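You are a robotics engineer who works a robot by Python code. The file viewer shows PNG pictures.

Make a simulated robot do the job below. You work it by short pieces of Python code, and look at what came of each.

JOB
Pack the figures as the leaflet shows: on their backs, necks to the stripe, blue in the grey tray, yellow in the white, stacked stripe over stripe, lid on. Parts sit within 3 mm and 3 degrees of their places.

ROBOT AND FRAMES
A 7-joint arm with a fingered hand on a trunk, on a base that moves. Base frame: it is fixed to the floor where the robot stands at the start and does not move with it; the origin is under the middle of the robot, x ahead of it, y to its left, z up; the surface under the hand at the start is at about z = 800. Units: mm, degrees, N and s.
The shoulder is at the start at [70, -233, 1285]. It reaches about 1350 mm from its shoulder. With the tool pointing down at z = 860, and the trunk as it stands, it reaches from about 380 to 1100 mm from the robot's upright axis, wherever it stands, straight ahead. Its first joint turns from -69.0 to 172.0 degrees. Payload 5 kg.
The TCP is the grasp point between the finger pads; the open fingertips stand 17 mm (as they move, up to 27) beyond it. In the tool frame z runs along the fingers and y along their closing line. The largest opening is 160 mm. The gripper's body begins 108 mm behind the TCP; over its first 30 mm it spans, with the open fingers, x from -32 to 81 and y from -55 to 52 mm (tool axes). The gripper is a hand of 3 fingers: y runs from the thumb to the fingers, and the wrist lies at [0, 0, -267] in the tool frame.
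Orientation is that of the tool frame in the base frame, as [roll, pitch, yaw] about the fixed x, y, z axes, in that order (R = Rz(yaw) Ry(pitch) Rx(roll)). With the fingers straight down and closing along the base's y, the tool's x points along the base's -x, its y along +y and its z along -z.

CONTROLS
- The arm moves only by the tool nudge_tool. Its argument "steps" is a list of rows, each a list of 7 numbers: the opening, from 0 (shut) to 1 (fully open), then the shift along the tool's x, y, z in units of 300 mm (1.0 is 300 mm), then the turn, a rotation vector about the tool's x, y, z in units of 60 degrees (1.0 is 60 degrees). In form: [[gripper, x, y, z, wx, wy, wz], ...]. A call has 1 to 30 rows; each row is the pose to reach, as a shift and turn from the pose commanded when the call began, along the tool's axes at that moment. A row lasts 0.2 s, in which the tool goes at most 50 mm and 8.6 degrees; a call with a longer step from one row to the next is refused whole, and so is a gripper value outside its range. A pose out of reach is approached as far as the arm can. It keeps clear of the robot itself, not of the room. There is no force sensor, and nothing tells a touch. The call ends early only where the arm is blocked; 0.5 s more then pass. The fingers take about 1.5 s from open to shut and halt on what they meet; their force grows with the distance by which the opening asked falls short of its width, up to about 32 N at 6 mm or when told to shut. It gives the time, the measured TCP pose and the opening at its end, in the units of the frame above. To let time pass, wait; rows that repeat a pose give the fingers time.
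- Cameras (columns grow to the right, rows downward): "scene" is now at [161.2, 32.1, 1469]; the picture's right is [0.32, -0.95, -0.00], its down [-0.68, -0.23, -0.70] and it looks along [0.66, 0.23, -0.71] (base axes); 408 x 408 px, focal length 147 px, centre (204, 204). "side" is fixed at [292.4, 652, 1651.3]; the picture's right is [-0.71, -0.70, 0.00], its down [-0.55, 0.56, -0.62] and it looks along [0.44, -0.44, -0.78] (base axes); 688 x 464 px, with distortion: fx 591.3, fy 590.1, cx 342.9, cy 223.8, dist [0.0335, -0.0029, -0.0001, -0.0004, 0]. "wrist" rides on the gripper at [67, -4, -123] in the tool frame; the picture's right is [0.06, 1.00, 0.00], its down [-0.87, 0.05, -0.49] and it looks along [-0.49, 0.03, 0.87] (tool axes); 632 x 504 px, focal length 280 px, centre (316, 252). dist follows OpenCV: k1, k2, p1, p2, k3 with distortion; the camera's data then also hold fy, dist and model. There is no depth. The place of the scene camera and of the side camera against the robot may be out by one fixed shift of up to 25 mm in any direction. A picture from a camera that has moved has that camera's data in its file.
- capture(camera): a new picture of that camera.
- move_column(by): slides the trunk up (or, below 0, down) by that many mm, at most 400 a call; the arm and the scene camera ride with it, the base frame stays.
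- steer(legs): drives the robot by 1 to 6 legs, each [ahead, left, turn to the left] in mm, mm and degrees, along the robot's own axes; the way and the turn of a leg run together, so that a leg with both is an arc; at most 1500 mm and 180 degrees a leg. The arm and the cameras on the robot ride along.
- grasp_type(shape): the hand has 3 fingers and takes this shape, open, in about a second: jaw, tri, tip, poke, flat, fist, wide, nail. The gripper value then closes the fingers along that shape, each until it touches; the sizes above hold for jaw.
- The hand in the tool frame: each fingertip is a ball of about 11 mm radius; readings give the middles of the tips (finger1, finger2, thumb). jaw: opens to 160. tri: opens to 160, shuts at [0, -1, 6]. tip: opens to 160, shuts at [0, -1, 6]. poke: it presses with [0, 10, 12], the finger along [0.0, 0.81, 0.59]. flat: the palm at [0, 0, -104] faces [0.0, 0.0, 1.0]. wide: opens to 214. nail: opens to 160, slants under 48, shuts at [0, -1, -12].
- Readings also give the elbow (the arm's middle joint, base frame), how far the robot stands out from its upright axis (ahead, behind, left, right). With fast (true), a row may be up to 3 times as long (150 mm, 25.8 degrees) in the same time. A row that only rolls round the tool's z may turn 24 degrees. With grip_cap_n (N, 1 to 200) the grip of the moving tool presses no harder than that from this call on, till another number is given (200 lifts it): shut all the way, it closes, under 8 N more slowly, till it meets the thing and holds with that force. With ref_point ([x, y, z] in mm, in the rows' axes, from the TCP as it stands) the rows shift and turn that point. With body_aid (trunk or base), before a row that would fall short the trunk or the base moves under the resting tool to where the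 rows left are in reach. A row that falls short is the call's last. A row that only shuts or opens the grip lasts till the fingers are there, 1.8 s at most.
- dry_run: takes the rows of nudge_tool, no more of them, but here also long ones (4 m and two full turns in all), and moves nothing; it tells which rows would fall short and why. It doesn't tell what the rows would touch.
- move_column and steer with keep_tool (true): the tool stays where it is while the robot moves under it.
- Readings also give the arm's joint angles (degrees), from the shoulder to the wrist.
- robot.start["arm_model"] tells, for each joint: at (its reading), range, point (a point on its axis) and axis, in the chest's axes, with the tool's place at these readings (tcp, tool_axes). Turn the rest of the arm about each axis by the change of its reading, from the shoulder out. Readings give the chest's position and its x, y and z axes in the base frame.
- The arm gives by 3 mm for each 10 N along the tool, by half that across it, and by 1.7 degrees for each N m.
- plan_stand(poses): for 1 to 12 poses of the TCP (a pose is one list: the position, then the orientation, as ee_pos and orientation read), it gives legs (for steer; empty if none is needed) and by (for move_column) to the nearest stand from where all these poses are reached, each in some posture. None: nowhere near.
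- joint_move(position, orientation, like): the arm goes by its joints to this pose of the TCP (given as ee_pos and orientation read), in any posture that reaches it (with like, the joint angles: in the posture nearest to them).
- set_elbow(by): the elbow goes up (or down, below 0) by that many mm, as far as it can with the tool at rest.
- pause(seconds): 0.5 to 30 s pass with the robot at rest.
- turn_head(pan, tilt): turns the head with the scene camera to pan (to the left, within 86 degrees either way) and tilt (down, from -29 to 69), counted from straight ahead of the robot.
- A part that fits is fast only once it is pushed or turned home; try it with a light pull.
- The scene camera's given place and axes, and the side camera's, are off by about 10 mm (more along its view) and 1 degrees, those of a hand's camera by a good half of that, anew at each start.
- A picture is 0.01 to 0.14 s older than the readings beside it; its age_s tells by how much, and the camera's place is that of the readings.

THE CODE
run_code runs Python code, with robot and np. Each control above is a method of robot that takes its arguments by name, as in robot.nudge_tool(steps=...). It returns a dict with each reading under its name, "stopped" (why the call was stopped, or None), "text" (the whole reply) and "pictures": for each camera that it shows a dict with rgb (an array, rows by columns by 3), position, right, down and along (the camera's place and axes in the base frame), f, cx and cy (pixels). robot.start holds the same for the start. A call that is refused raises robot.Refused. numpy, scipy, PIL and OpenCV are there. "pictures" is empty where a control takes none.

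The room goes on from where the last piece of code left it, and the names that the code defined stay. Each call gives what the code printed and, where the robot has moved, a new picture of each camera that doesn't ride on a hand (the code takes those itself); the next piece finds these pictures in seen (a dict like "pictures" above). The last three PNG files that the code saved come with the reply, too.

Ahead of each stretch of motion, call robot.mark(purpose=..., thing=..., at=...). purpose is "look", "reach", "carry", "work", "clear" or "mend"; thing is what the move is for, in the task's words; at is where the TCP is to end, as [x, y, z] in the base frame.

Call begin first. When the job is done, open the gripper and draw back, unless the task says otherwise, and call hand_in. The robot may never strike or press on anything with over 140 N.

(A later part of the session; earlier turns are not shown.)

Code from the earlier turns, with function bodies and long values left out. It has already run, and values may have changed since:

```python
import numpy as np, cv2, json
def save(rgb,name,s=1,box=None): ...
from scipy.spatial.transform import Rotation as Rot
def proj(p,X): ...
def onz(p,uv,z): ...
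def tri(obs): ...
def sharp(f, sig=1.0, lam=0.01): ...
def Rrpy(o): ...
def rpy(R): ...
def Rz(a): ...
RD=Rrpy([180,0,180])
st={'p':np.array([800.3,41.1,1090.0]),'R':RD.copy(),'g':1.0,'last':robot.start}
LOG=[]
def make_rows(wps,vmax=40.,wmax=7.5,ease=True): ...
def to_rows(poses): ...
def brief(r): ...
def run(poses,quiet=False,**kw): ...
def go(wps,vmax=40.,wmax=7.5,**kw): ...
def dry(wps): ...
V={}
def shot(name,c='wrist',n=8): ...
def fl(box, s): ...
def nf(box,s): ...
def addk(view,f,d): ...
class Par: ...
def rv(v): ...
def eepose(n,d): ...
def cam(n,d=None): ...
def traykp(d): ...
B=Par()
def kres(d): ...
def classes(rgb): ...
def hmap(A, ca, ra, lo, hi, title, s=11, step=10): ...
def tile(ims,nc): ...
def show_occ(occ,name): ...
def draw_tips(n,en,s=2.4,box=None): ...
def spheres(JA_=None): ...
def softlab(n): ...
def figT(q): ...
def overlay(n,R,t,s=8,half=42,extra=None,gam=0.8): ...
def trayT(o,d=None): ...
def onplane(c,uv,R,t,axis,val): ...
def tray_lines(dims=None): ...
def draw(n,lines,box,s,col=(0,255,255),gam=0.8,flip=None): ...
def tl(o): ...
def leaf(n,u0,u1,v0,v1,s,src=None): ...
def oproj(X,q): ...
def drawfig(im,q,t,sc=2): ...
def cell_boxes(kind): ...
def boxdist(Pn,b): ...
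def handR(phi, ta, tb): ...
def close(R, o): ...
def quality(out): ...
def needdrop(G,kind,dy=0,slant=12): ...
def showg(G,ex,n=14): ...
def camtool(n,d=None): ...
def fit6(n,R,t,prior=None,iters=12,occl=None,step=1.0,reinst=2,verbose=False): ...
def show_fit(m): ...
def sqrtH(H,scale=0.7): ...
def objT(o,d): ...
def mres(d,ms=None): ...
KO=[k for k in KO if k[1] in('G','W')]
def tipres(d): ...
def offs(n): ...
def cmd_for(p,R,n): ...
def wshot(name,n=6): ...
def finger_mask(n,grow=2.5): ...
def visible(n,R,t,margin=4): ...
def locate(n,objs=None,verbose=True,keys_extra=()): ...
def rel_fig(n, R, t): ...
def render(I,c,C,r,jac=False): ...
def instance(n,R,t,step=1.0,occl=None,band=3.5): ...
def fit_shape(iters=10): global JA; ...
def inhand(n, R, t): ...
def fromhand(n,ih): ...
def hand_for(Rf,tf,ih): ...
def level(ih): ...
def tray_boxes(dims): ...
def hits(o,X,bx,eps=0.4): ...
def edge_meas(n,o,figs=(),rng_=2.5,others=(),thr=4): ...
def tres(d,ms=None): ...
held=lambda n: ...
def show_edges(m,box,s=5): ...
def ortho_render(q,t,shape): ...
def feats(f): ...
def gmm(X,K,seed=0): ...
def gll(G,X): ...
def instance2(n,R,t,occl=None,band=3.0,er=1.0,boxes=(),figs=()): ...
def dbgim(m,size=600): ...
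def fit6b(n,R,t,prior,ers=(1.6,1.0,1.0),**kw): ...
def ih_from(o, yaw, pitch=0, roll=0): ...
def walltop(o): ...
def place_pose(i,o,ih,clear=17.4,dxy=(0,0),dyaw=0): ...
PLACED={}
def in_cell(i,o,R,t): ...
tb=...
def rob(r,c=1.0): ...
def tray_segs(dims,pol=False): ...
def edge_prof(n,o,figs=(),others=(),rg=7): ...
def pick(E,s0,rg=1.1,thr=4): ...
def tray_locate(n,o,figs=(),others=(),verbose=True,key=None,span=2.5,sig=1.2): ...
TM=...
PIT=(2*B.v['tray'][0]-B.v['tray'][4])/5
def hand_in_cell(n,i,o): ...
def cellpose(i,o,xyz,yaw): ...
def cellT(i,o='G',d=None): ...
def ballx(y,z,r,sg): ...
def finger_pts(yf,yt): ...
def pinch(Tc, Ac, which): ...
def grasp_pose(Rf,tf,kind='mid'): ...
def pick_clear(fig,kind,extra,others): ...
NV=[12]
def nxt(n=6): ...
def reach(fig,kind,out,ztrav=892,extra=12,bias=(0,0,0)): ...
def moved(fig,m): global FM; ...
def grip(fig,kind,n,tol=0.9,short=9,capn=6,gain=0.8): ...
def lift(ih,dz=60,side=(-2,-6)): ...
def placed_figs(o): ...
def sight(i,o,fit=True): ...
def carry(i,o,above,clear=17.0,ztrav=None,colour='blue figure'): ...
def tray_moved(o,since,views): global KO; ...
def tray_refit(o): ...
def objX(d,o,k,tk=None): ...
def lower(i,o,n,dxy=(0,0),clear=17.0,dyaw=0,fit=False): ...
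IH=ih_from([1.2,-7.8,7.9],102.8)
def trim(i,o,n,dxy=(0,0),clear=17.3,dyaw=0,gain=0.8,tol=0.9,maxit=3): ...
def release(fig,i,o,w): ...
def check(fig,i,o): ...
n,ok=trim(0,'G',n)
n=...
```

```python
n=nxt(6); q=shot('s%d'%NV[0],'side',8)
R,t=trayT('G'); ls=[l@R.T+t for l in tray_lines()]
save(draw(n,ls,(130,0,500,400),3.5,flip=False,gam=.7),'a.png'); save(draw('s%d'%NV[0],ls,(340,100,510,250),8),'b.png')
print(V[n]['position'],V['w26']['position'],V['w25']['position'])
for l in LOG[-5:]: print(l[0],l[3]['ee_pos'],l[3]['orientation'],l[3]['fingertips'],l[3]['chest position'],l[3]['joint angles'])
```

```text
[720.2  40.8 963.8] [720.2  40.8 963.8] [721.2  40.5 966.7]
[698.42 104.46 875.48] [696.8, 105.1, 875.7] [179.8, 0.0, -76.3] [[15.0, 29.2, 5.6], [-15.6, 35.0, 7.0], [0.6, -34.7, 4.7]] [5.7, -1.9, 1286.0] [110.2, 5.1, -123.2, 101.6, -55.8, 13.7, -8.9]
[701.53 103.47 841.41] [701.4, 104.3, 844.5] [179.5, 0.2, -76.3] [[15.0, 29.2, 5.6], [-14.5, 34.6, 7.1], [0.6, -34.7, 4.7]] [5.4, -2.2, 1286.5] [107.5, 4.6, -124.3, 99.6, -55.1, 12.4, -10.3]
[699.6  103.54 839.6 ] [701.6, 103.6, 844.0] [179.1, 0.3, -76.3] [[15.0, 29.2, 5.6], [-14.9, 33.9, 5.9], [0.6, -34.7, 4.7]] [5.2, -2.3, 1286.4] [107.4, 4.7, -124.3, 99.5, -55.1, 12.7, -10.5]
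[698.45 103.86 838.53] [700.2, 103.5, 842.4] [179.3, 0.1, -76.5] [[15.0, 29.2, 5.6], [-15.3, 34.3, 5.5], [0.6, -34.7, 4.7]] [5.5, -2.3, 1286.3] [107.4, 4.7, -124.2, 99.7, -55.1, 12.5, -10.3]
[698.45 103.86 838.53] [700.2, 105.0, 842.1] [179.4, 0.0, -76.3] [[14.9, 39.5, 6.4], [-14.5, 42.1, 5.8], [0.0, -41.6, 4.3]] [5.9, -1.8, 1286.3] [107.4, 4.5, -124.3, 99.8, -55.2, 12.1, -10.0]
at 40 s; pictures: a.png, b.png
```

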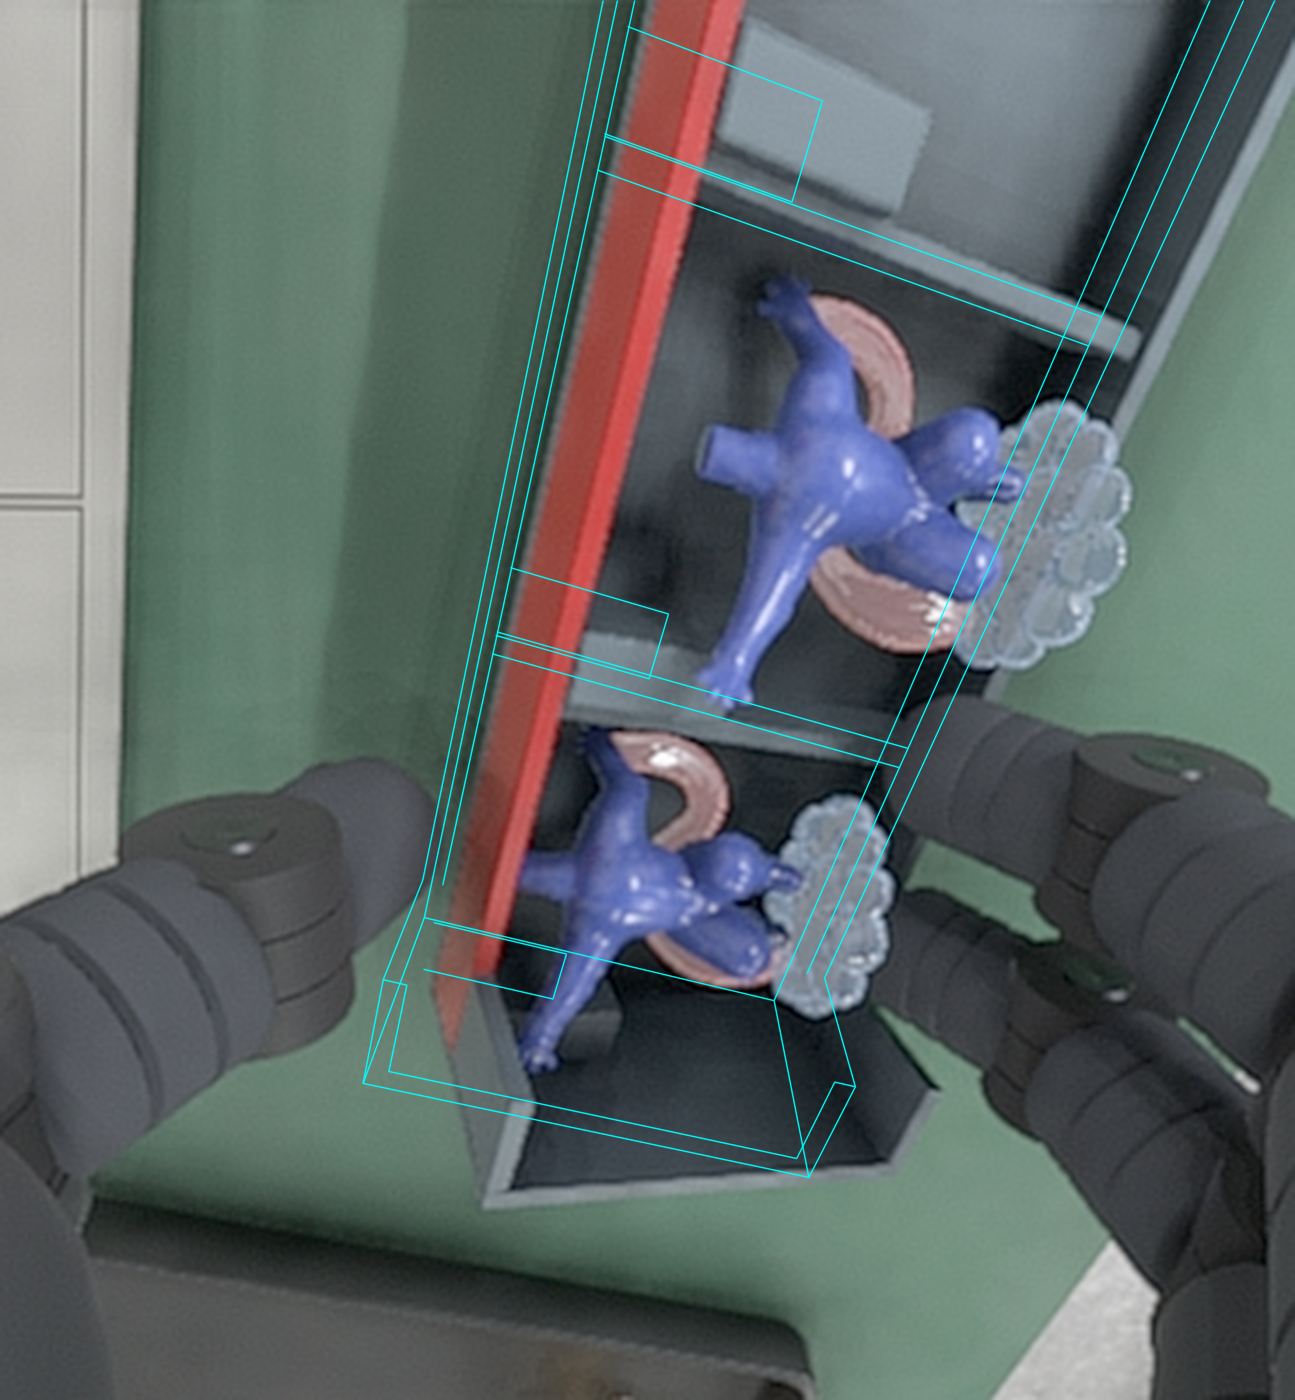

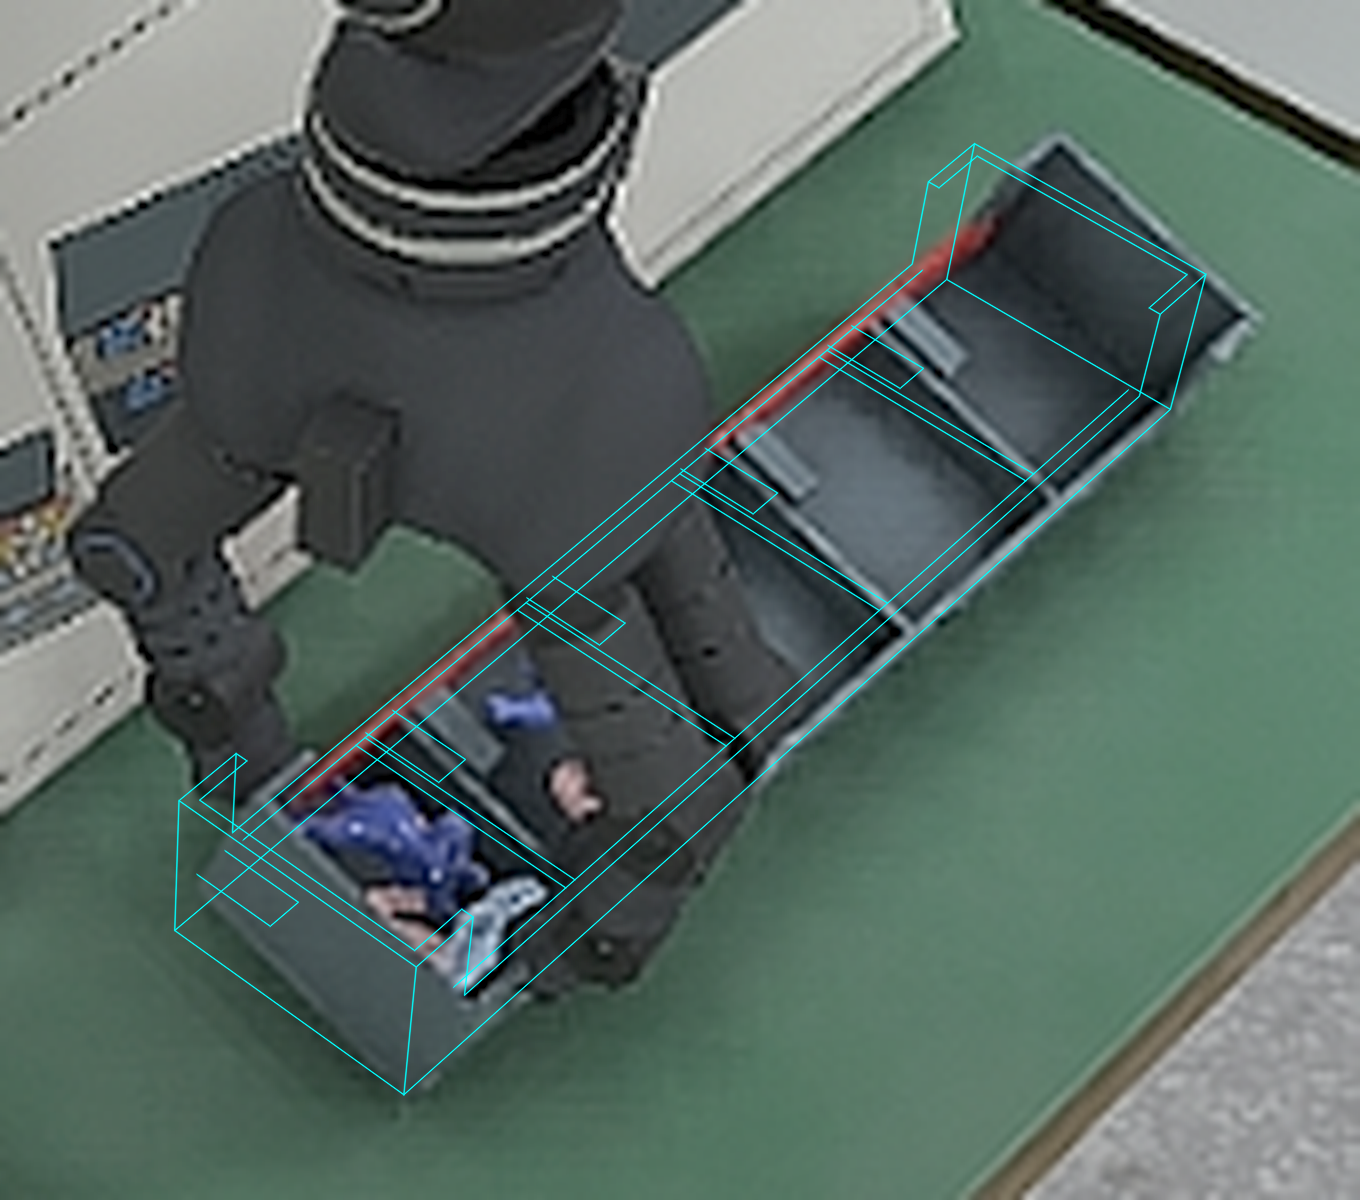

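```python
TM=[q for q in TM if q['n'] not in('w26',)]
sn='s%d'%NV[0]; g0=B.v['G']
B.add('Gt',np.r_[g0[:3]+[-3,0,9],0,-18,g0[3]])
obs=[(n,'TFL',nf((130,0),3.5)(484,1208)),(n,'TNL',nf((130,0),3.5)(895,1170)),(n,'aNL',nf((130,0),3.5)(942,1097)),(n,'K3',nf((130,0),3.5)(930,112)),(n,'D2',nf((130,0),3.5)(1135,345)),
 (sn,'TFR',nf((340,100),8)(1060,133)),(sn,'TNR',nf((340,100),8)(1260,318)),(sn,'D3',nf((340,100),8)(908,628)),(sn,'D4',nf((340,100),8)(1056,497))]
tk=traykp(B.v)
def f_(d):
    R,t=objT('Gt',d); return np.concatenate([proj(cam(v,d),R@tk[k]+t)[0]-uv for v,k,uv in obs])
B.fit(f_,keys=['Gt'],loss='soft_l1'); print(B.v['Gt'],f_(B.v))
Rt,tt=objT('Gt',B.v); te,Re=eepose(n,B.v); hh=B.v['tray'][3]
print('tips in tilted cell 0',((V[n]['tips']@Re.T+te-tt)@Rt-[0,2*PIT,hh]).round(1).tolist())
ms=[]
for fig,i,x0 in(('B1',1,0),('B4',0,3)):
    m=fit6b(n,Rt,tt+Rt@[x0,(2-i)*PIT-3,hh],[6,6,3,6,6,10],ers=(2,2,1.6,1,1),boxes=[(Rt,tt,tray_boxes(B.v['tray']))]); ms.append(m)
    print(fig,(Rt.T@(m['t']-tt)-[0,(2-i)*PIT,hh]).round(1),rpy(Rt.T@m['R']),m['rel'])
save(draw(n,[l@Rt.T+tt for l in tray_lines()],(130,0,500,400),3.5,flip=False,gam=.6),'a.png')
save(np.hstack([overlay(n,m['R'],m['t'],s=14,half=45,gam=.6) for m in ms]),'b.png')
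print('lowest corner z',[(Rt@np.array(v)+tt).round(1) for v in([-34.25,0,0],[-30.5,0,-6],[30.5,0,-6])])
for v in['w9','w10','w12','w23','w24','w25']:
    o='G_12' if v in('w9','w10') else 'G'; R_,t_=trayT(o); te_,Re_=eepose(v,B.v); print(v,((V[v]['tips']@Re_.T+te_-t_)@R_-[0,(2 if int(v[1:])>20 else 1)*PIT,hh]).round(1).tolist())
```

```text
[697.1   -1.71 815.62  -0.12 -20.18   0.86] [-0.74  0.04 -0.03  0.25  0.73 -3.59  0.42 -0.15 -0.04  0.91 -0.58 -1.16 -0.2   0.4  -0.33 -0.01 -0.53  0.11]
tips in tilted cell 0 [[-22.4, -32.4, 11.2], [-30.6, -4.3, 15.1], [49.4, 0.1, -13.3]]
B1 [-2.6 -4.   0.9] [ 0.2   1.31 -0.31] 0.03993052513226221
B4 [ 5.1 -3.3  0.2] [4.04 8.08 0.06] 0.03476906204903885
lowest corner z [array([665. ,  -2.2, 803.8]), array([670.5,  -2.1, 799.5]), array([727.8,  -1.3, 820.5])]
w9 [[-35.8, -16.5, 11.6], [-36.7, 14.2, 11.7], [33.8, -2.8, 13.2]]
w10 [[-37.5, -18.7, 11.6], [-37.4, 11.2, 11.9], [33.3, -5.1, 13.3]]
w12 [[-38.0, -17.8, 10.5], [-38.1, 12.2, 10.3], [48.8, -2.9, 12.4]]
w23 [[-20.9, -31.3, 14.4], [-32.7, -3.7, 13.0], [38.3, -3.1, 15.0]]
w24 [[-21.9, -31.6, 13.4], [-33.1, -3.4, 13.4], [37.3, -3.4, 13.8]]
w25 [[-22.7, -31.6, 12.8], [-34.3, -3.2, 13.1], [36.5, -3.5, 13.3]]
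at 40 s; pictures: a.png, b.png
```

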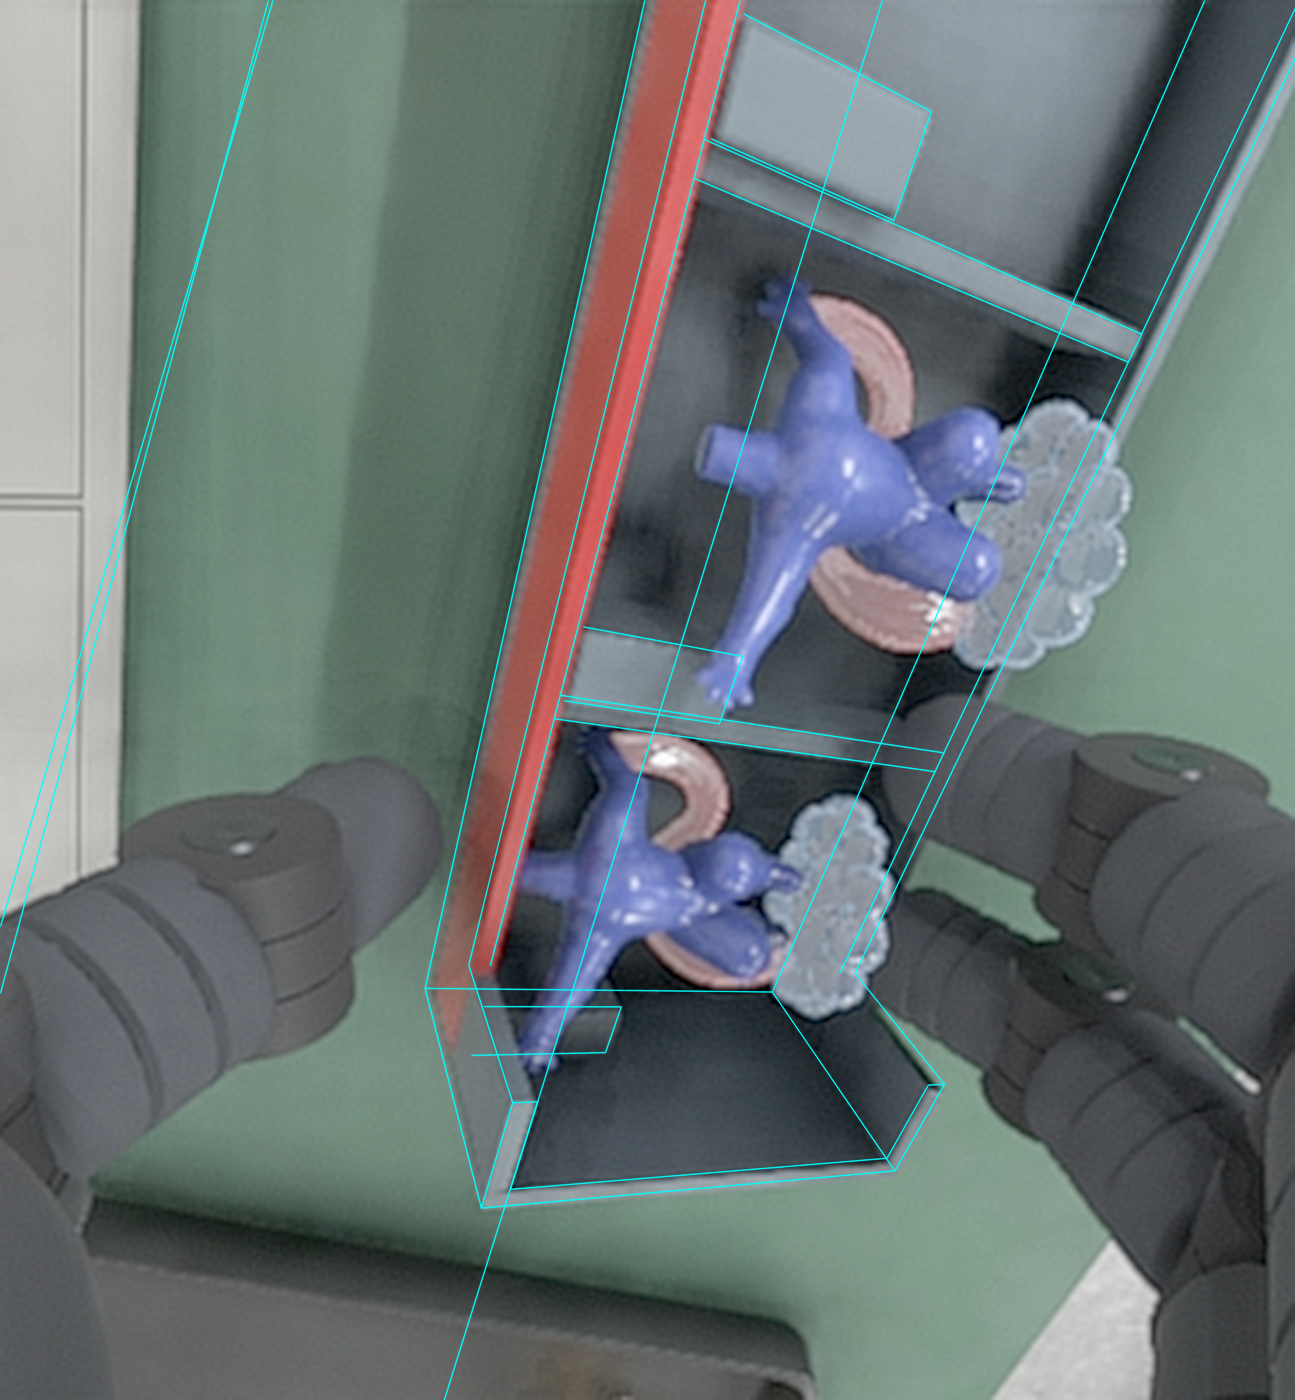

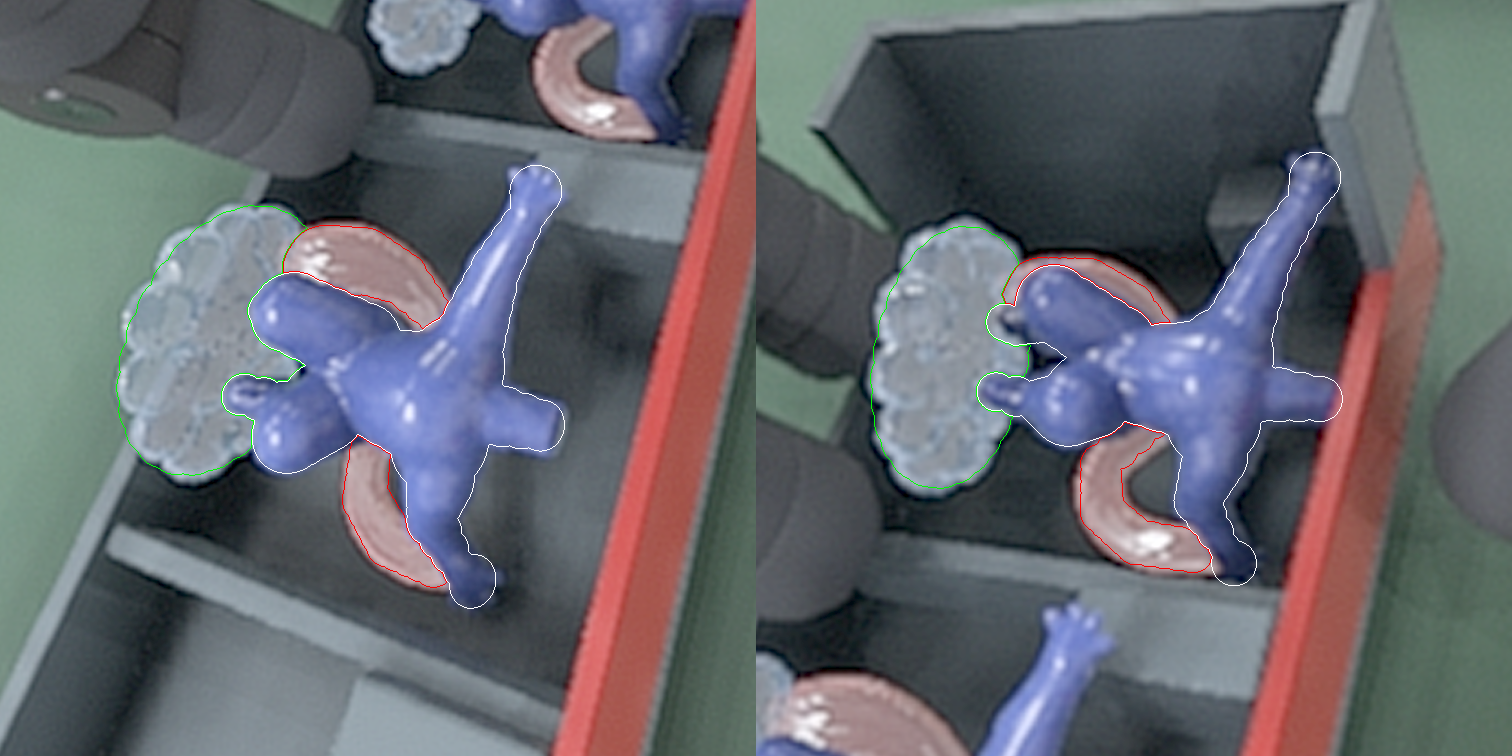

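```python
p0=st['p'].copy()
robot.mark(purpose='mend',thing='grey tray',at=(p0+[9.5,0,7]).round(1).tolist())
r=run([(p0+[dx,0,dz],st['R'].copy(),st['g']) for dx,dz in[(1,.5),(2.5,1),(4,1.5),(5.5,2),(7,2.7),(8.2,3.5),(9,4.5),(9.5,7)]])
n=nxt(6); sn='s%d'%NV[0]; q=shot(sn,'side',6)
R,t=trayT('G'); ls=[l@R.T+t for l in tray_lines()]
save(draw(n,ls,(130,0,500,400),3.5,flip=False,gam=.7),'a.png'); save(draw(sn,ls,(340,100,510,250),8),'b.png')
```

```text
{'t': 41.7, 'ee_pos': [708.4, 105.6, 845.6], 'orientation': [179.7, 0.0, -76.5], 'width': 60.9, 'fingertips': [[14.9, 43.8, 6.6], [-14.4, 36.5, 5.2], [0.0, -41.6, 4.3]], 'joint angles': [107.6, 4.6, -124.2, 99.0, -55.3, 12.4, -10.7], 'stopped': None}
err [0.45 1.74 0.07] [-0.04  0.39 -0.07]
at 42 s; pictures: scene, side, a.png, b.png
```

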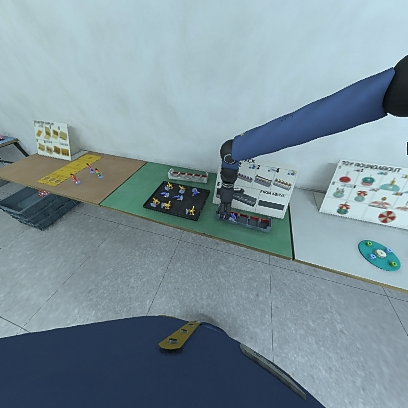

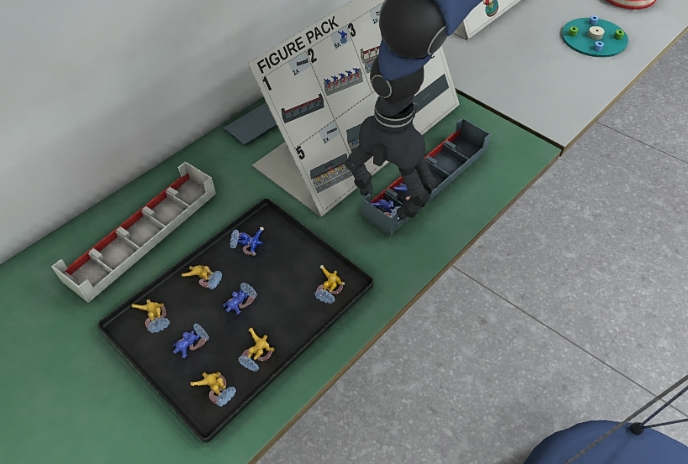

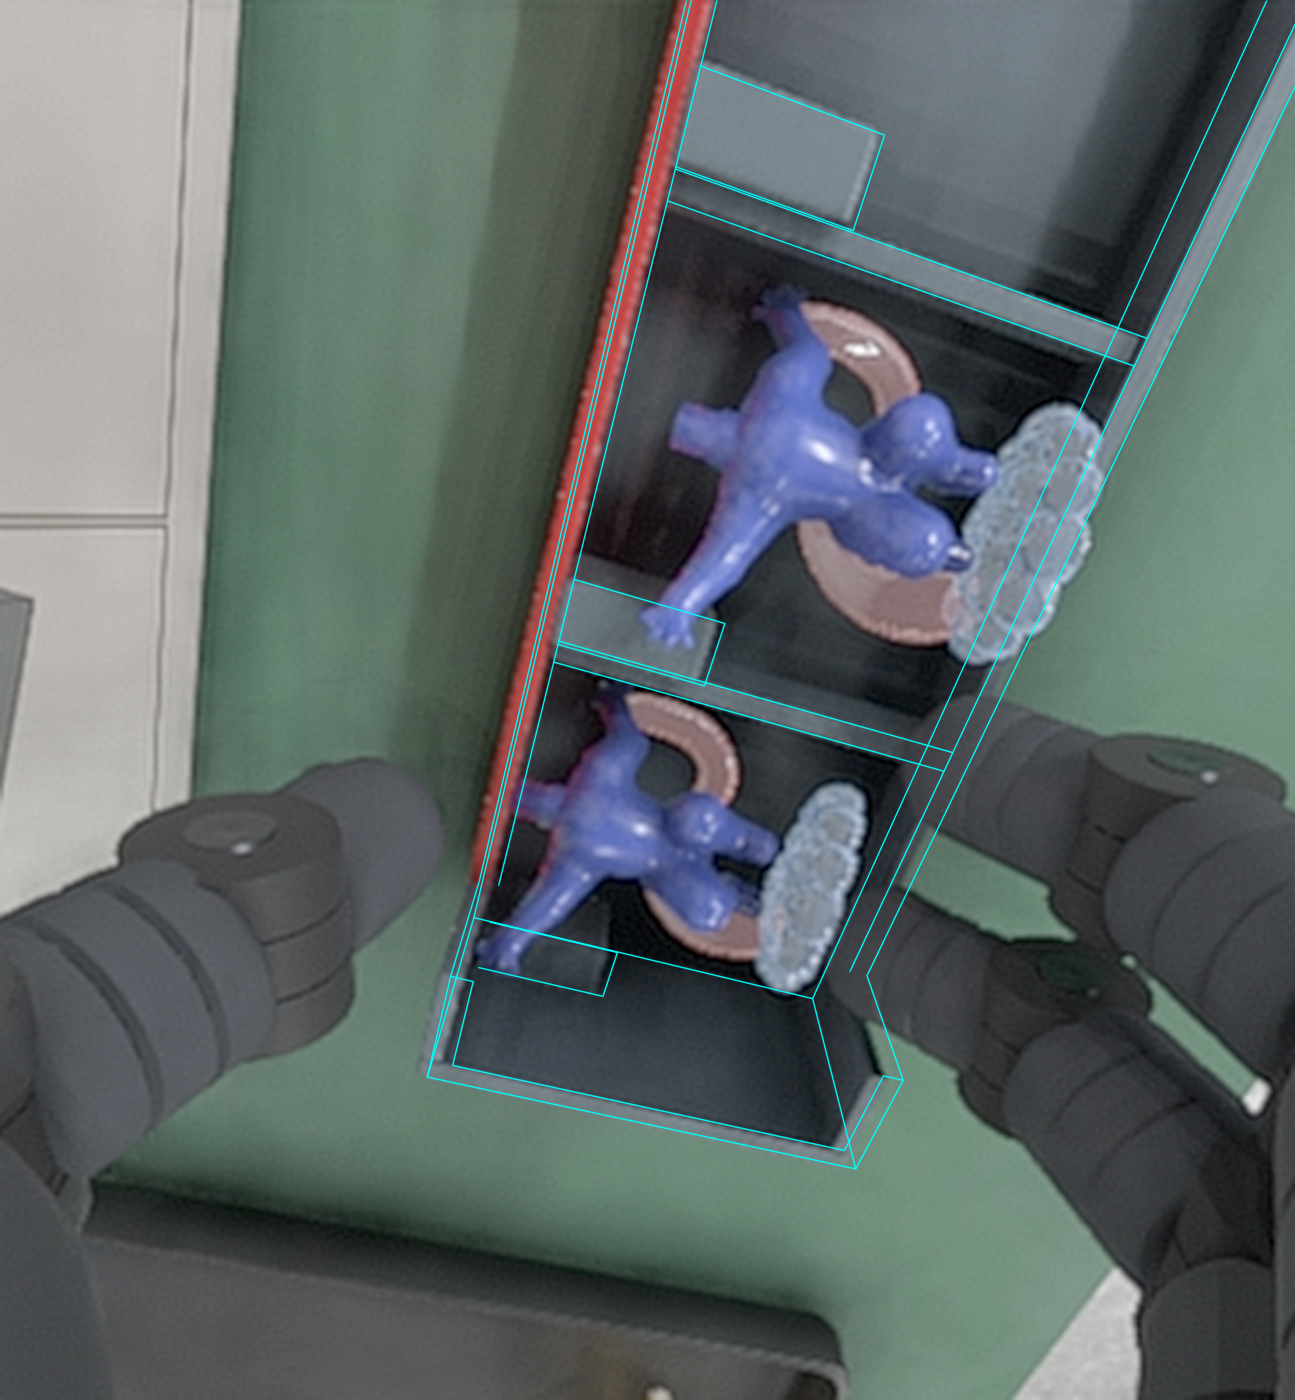

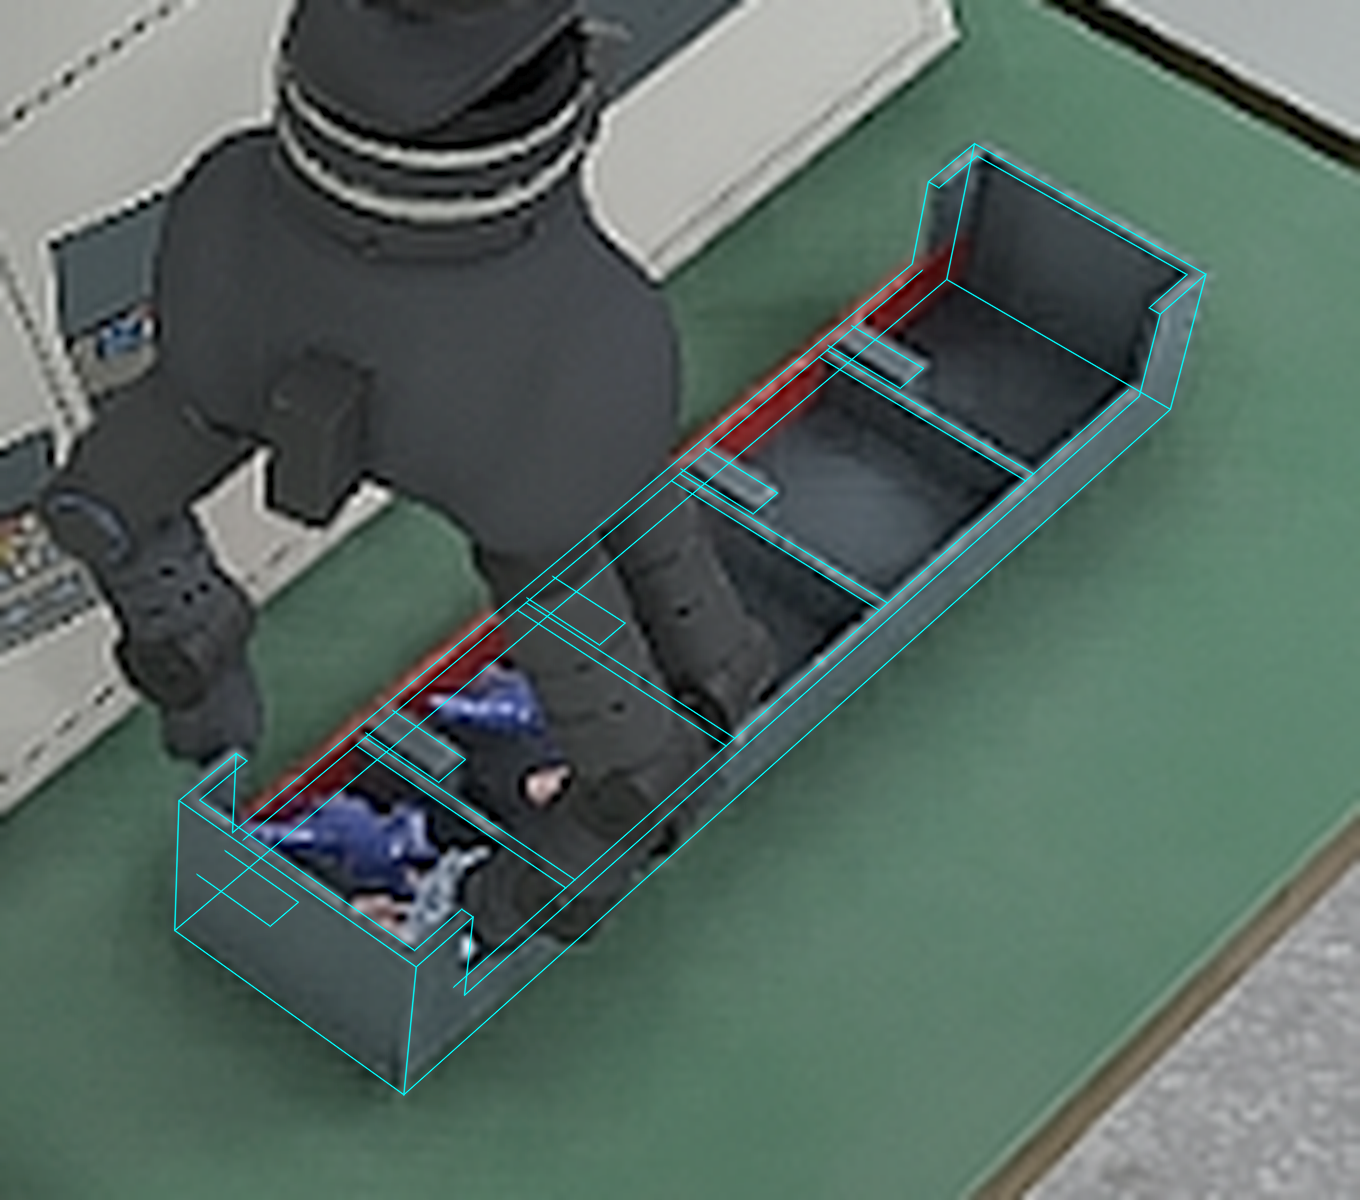

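```python
p0=st['p'].copy(); R0=st['R'].copy()
robot.mark(purpose='mend',thing='blue figure',at=(p0+[0,-1.5,8]).round(1).tolist())
r=run([(p0+[0,-.5,2.5],R0,56/160),(p0+[0,-1.5,6],R0,53/160),(p0+[0,-1.5,9],R0,53/160)])
PLACED['B1']=('G',1,np.array([-2.6,-4,-.3]),-.5); PLACED['B4']=('G',0,np.array([5,-3.3,-.3]),0)
n=nxt(6)
def relocate_tray(o,n,span=2.5):
    old=o+'_%d'%NV[0]; B.add(old,B.v[o].copy())
    for q in TM:
        if q['obj']==o: q['obj']=old
    B.pr[o]=(B.v[o].copy(),np.array([5,5,.1,2.])); B.v['e_'+n]=np.zeros(6)
    tray_locate(n,o,placed_figs(o),key=o,span=span,sig=3); TM.append(tray_locate(n,o,placed_figs(o))); tray_refit(o)
relocate_tray('G',n)
def measure(n,figs,show=True):
    ims=[]
    for fig in figs:
        o,i,l,yaw=PLACED.pop(fig); Rt,tt=trayT(o)
        m=fit6b(n,Rt@Rz(yaw),tt+Rt@(np.r_[l[:2],-.3]+[0,(2-i)*PIT,B.v['tray'][3]]),[5,5,.6,3,3,10],ers=(2.0,1.6,1.0,1.0),boxes=tb(o),figs=placed_figs(o)); l,a=in_cell(i,o,m['R'],m['t']); print(fig,'LIES',l,a,'rel %.3f'%m['rel'])
        PLACED[fig]=(o,i,l,a[2]-0.6); ims.append(overlay(n,m['R'],m['t'],s=12,half=45,gam=.65))
    if show: save(tile(ims,min(3,len(ims))),'b.png')
measure(n,['B4','B1']); print(hand_in_cell(n,0,'G'))
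save(draw(n,tl('G'),(130,0,500,400),3.2,flip=False,gam=.7),'a.png')
```

```text
{'t': 42.8, 'ee_pos': [710.5, 103.5, 854.0], 'orientation': [179.7, 0.1, -76.5], 'width': 52.9, 'fingertips': [[14.6, 36.8, 5.4], [-14.4, 36.5, 5.2], [0.0, -37.3, 4.5]], 'joint angles': [108.8, 4.6, -124.4, 99.4, -54.9, 13.4, -10.4], 'stopped': None}
err [ 2.55  1.14 -0.53] [ 0.05  0.42 -0.07]
w29 edges 137/139 cross 95 med 0.16 G [701.05  -2.08 806.21   0.41] tcp [710.27 104.01 854.24]
w29 edges 136/139 cross 96 med 0.14 e_w29 [ 0.01  0.01  0.06  0.   -0.    0.  ] tcp [710.27 104.03 854.29]
G [701.02  -2.09 806.22   0.41] [0.55 0.51 0.1  0.16]
B4 LIES [ 3.63 -2.01 -0.67] [ 0.49  0.98 -1.69] rel 0.034
B1 LIES [-2.47 -4.12 -0.03] [ 0.63  1.45 -0.12] rel 0.036
(array([ 9.99, -9.7 , 29.84]), array([  0.17,  -0.14, 103.17]))
at 43 s; pictures: scene, side, b.png, a.png
```

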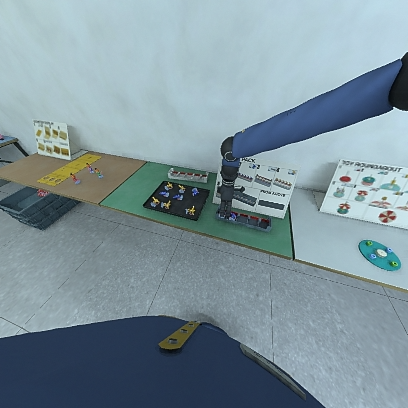

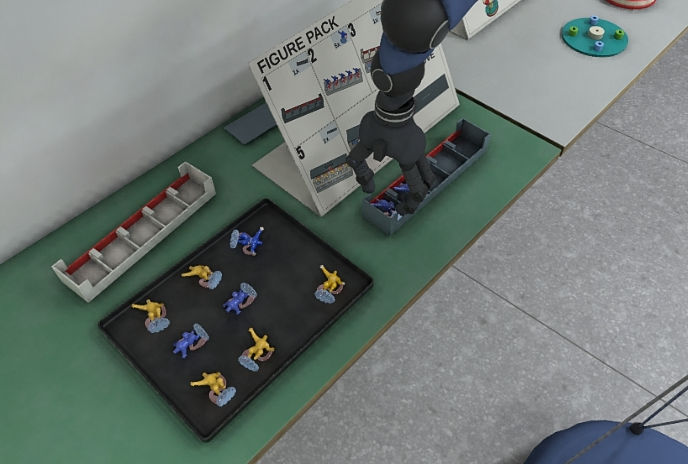

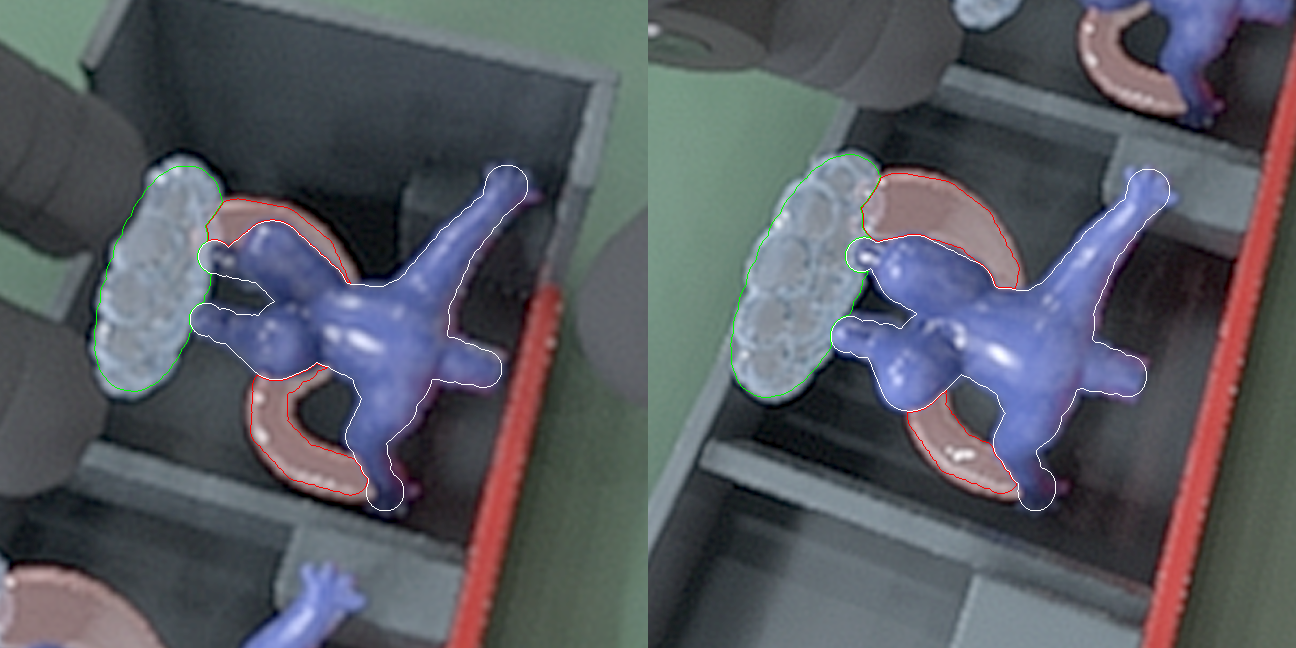

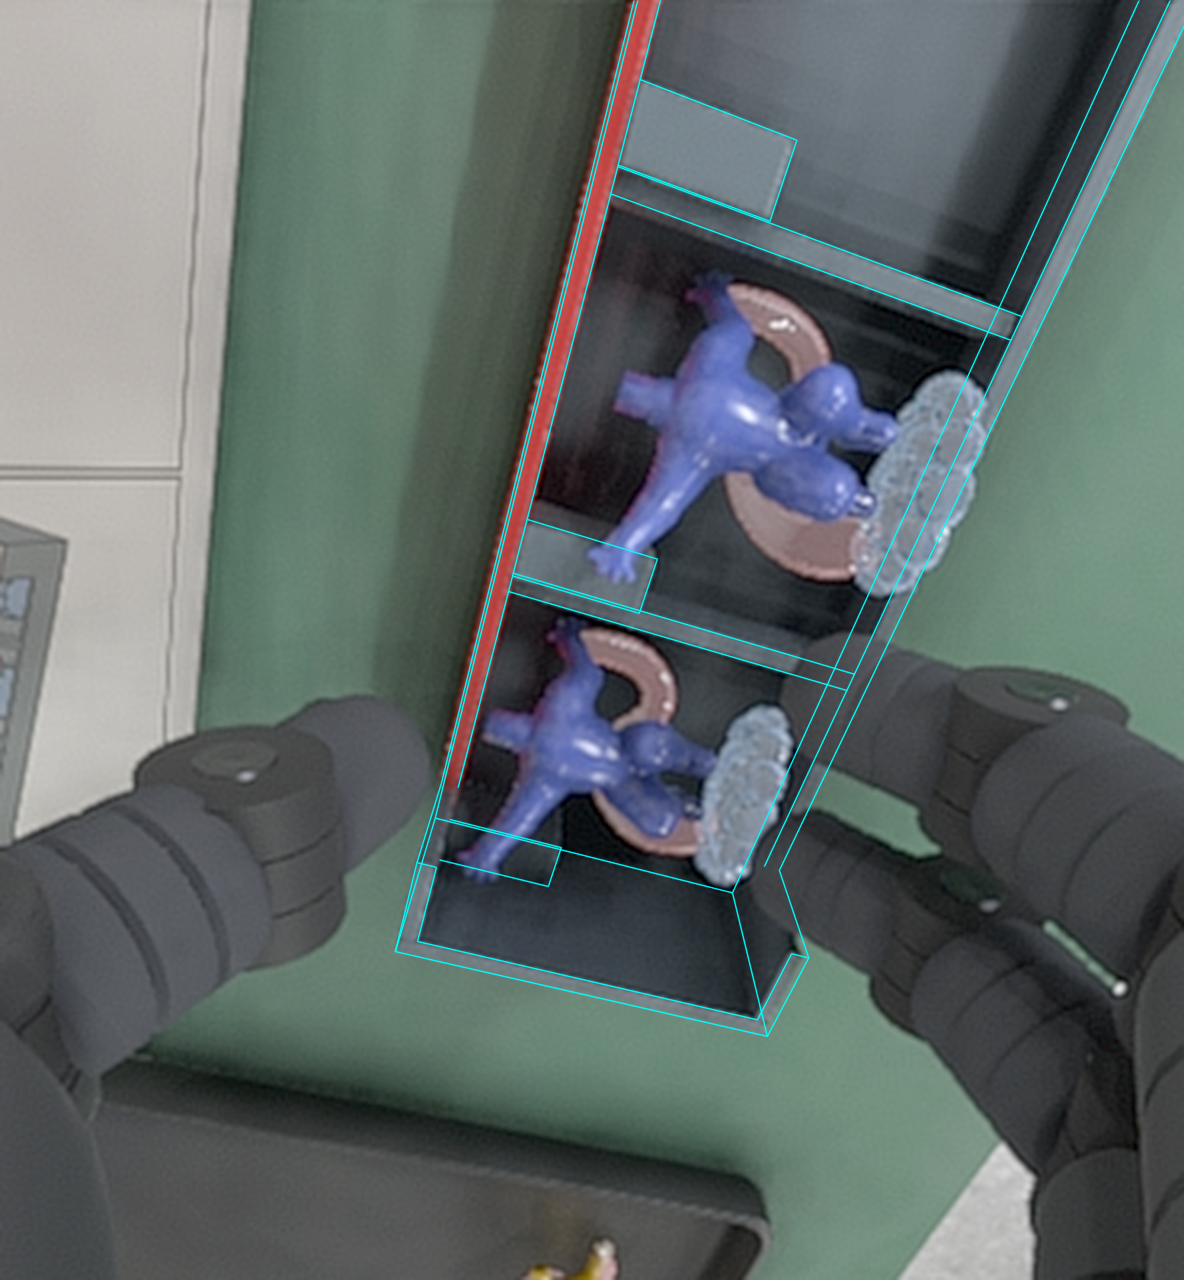

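```python
def tipy(w): return w/2+10.6, w/2+11.5
def thumb_pose(i,o,xyz,yaw,w):
    R=Rz(yaw)@RD; return cellpose(i,o,np.array(xyz,float)-R@[0,-tipy(w)[1],4.5],yaw)
def tips_in_cell(n,i,o):
    R_,t_=trayT(o); te,Re=eepose(n,B.v); return ((V[n]['tips']@Re.T+te-t_)@R_-[0,(2-i)*PIT,B.v['tray'][3]]).round(1).tolist()
print(tips_in_cell(n,0,'G'))
w=80
pa,Ra=cmd_for(*thumb_pose(0,'G',[42,-3.0,25],103,w),n); pb,Rb=cmd_for(*thumb_pose(0,'G',[34,-4.7,24],96,w),n); pc,Rc=cmd_for(*thumb_pose(0,'G',[28.5,-4.7,18.3],90,w),n)
robot.mark(purpose='mend',thing='blue figure',at=pc.round(1).tolist())
r=run([((st['p']+pa)/2,Ra,66/160),(pa,Ra,w/160),((pa+pb)/2,Rz(-2)@Ra,w/160),(pb,Rb,w/160),((pb+pc)/2+[0,0,1],Rz(2)@Rc,w/160),(pc,Rc,w/160)])
def look(figs,o='G'):
    n=nxt(6); TM.append(tray_locate(n,o,placed_figs(o))); measure(n,figs); print('tips',tips_in_cell(n,PLACED[figs[0]][1],o)); return n
n=look(['B4']); save(draw(n,tl('G'),(130,0,500,400),3.2,flip=False,gam=.7),'a.png')
```

```text
[[-22.5, -32.3, 24.5], [-28.8, -4.0, 24.8], [46.3, -1.2, 25.2]]
{'t': 44.5, 'ee_pos': [676.8, 107.9, 847.6], 'orientation': [-179.9, -0.2, -89.5], 'width': 79.3, 'fingertips': [[15.2, 49.6, 6.1], [-14.6, 50.2, 6.4], [-0.1, -51.3, 5.2]], 'joint angles': [107.1, 5.3, -121.7, 103.1, -57.5, 9.8, 5.4], 'stopped': None}
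err [1.88 0.77 0.11] [-0.08  0.19  0.1 ]
w30 edges 145/146 cross 101 med 0.19 e_w30 [ 0.9   0.6  -0.42  0.01 -0.   -0.  ] tcp [677.07 108.46 847.28]
B4 LIES [ 3.62 -2.06 -0.53] [-0.74  2.48 -0.48] rel 0.034
tips [[-72.7, -20.2, 16.7], [-73.3, 9.6, 16.3], [28.2, -4.9, 17.7]]
at 44 s; pictures: scene, side, b.png, a.png
```

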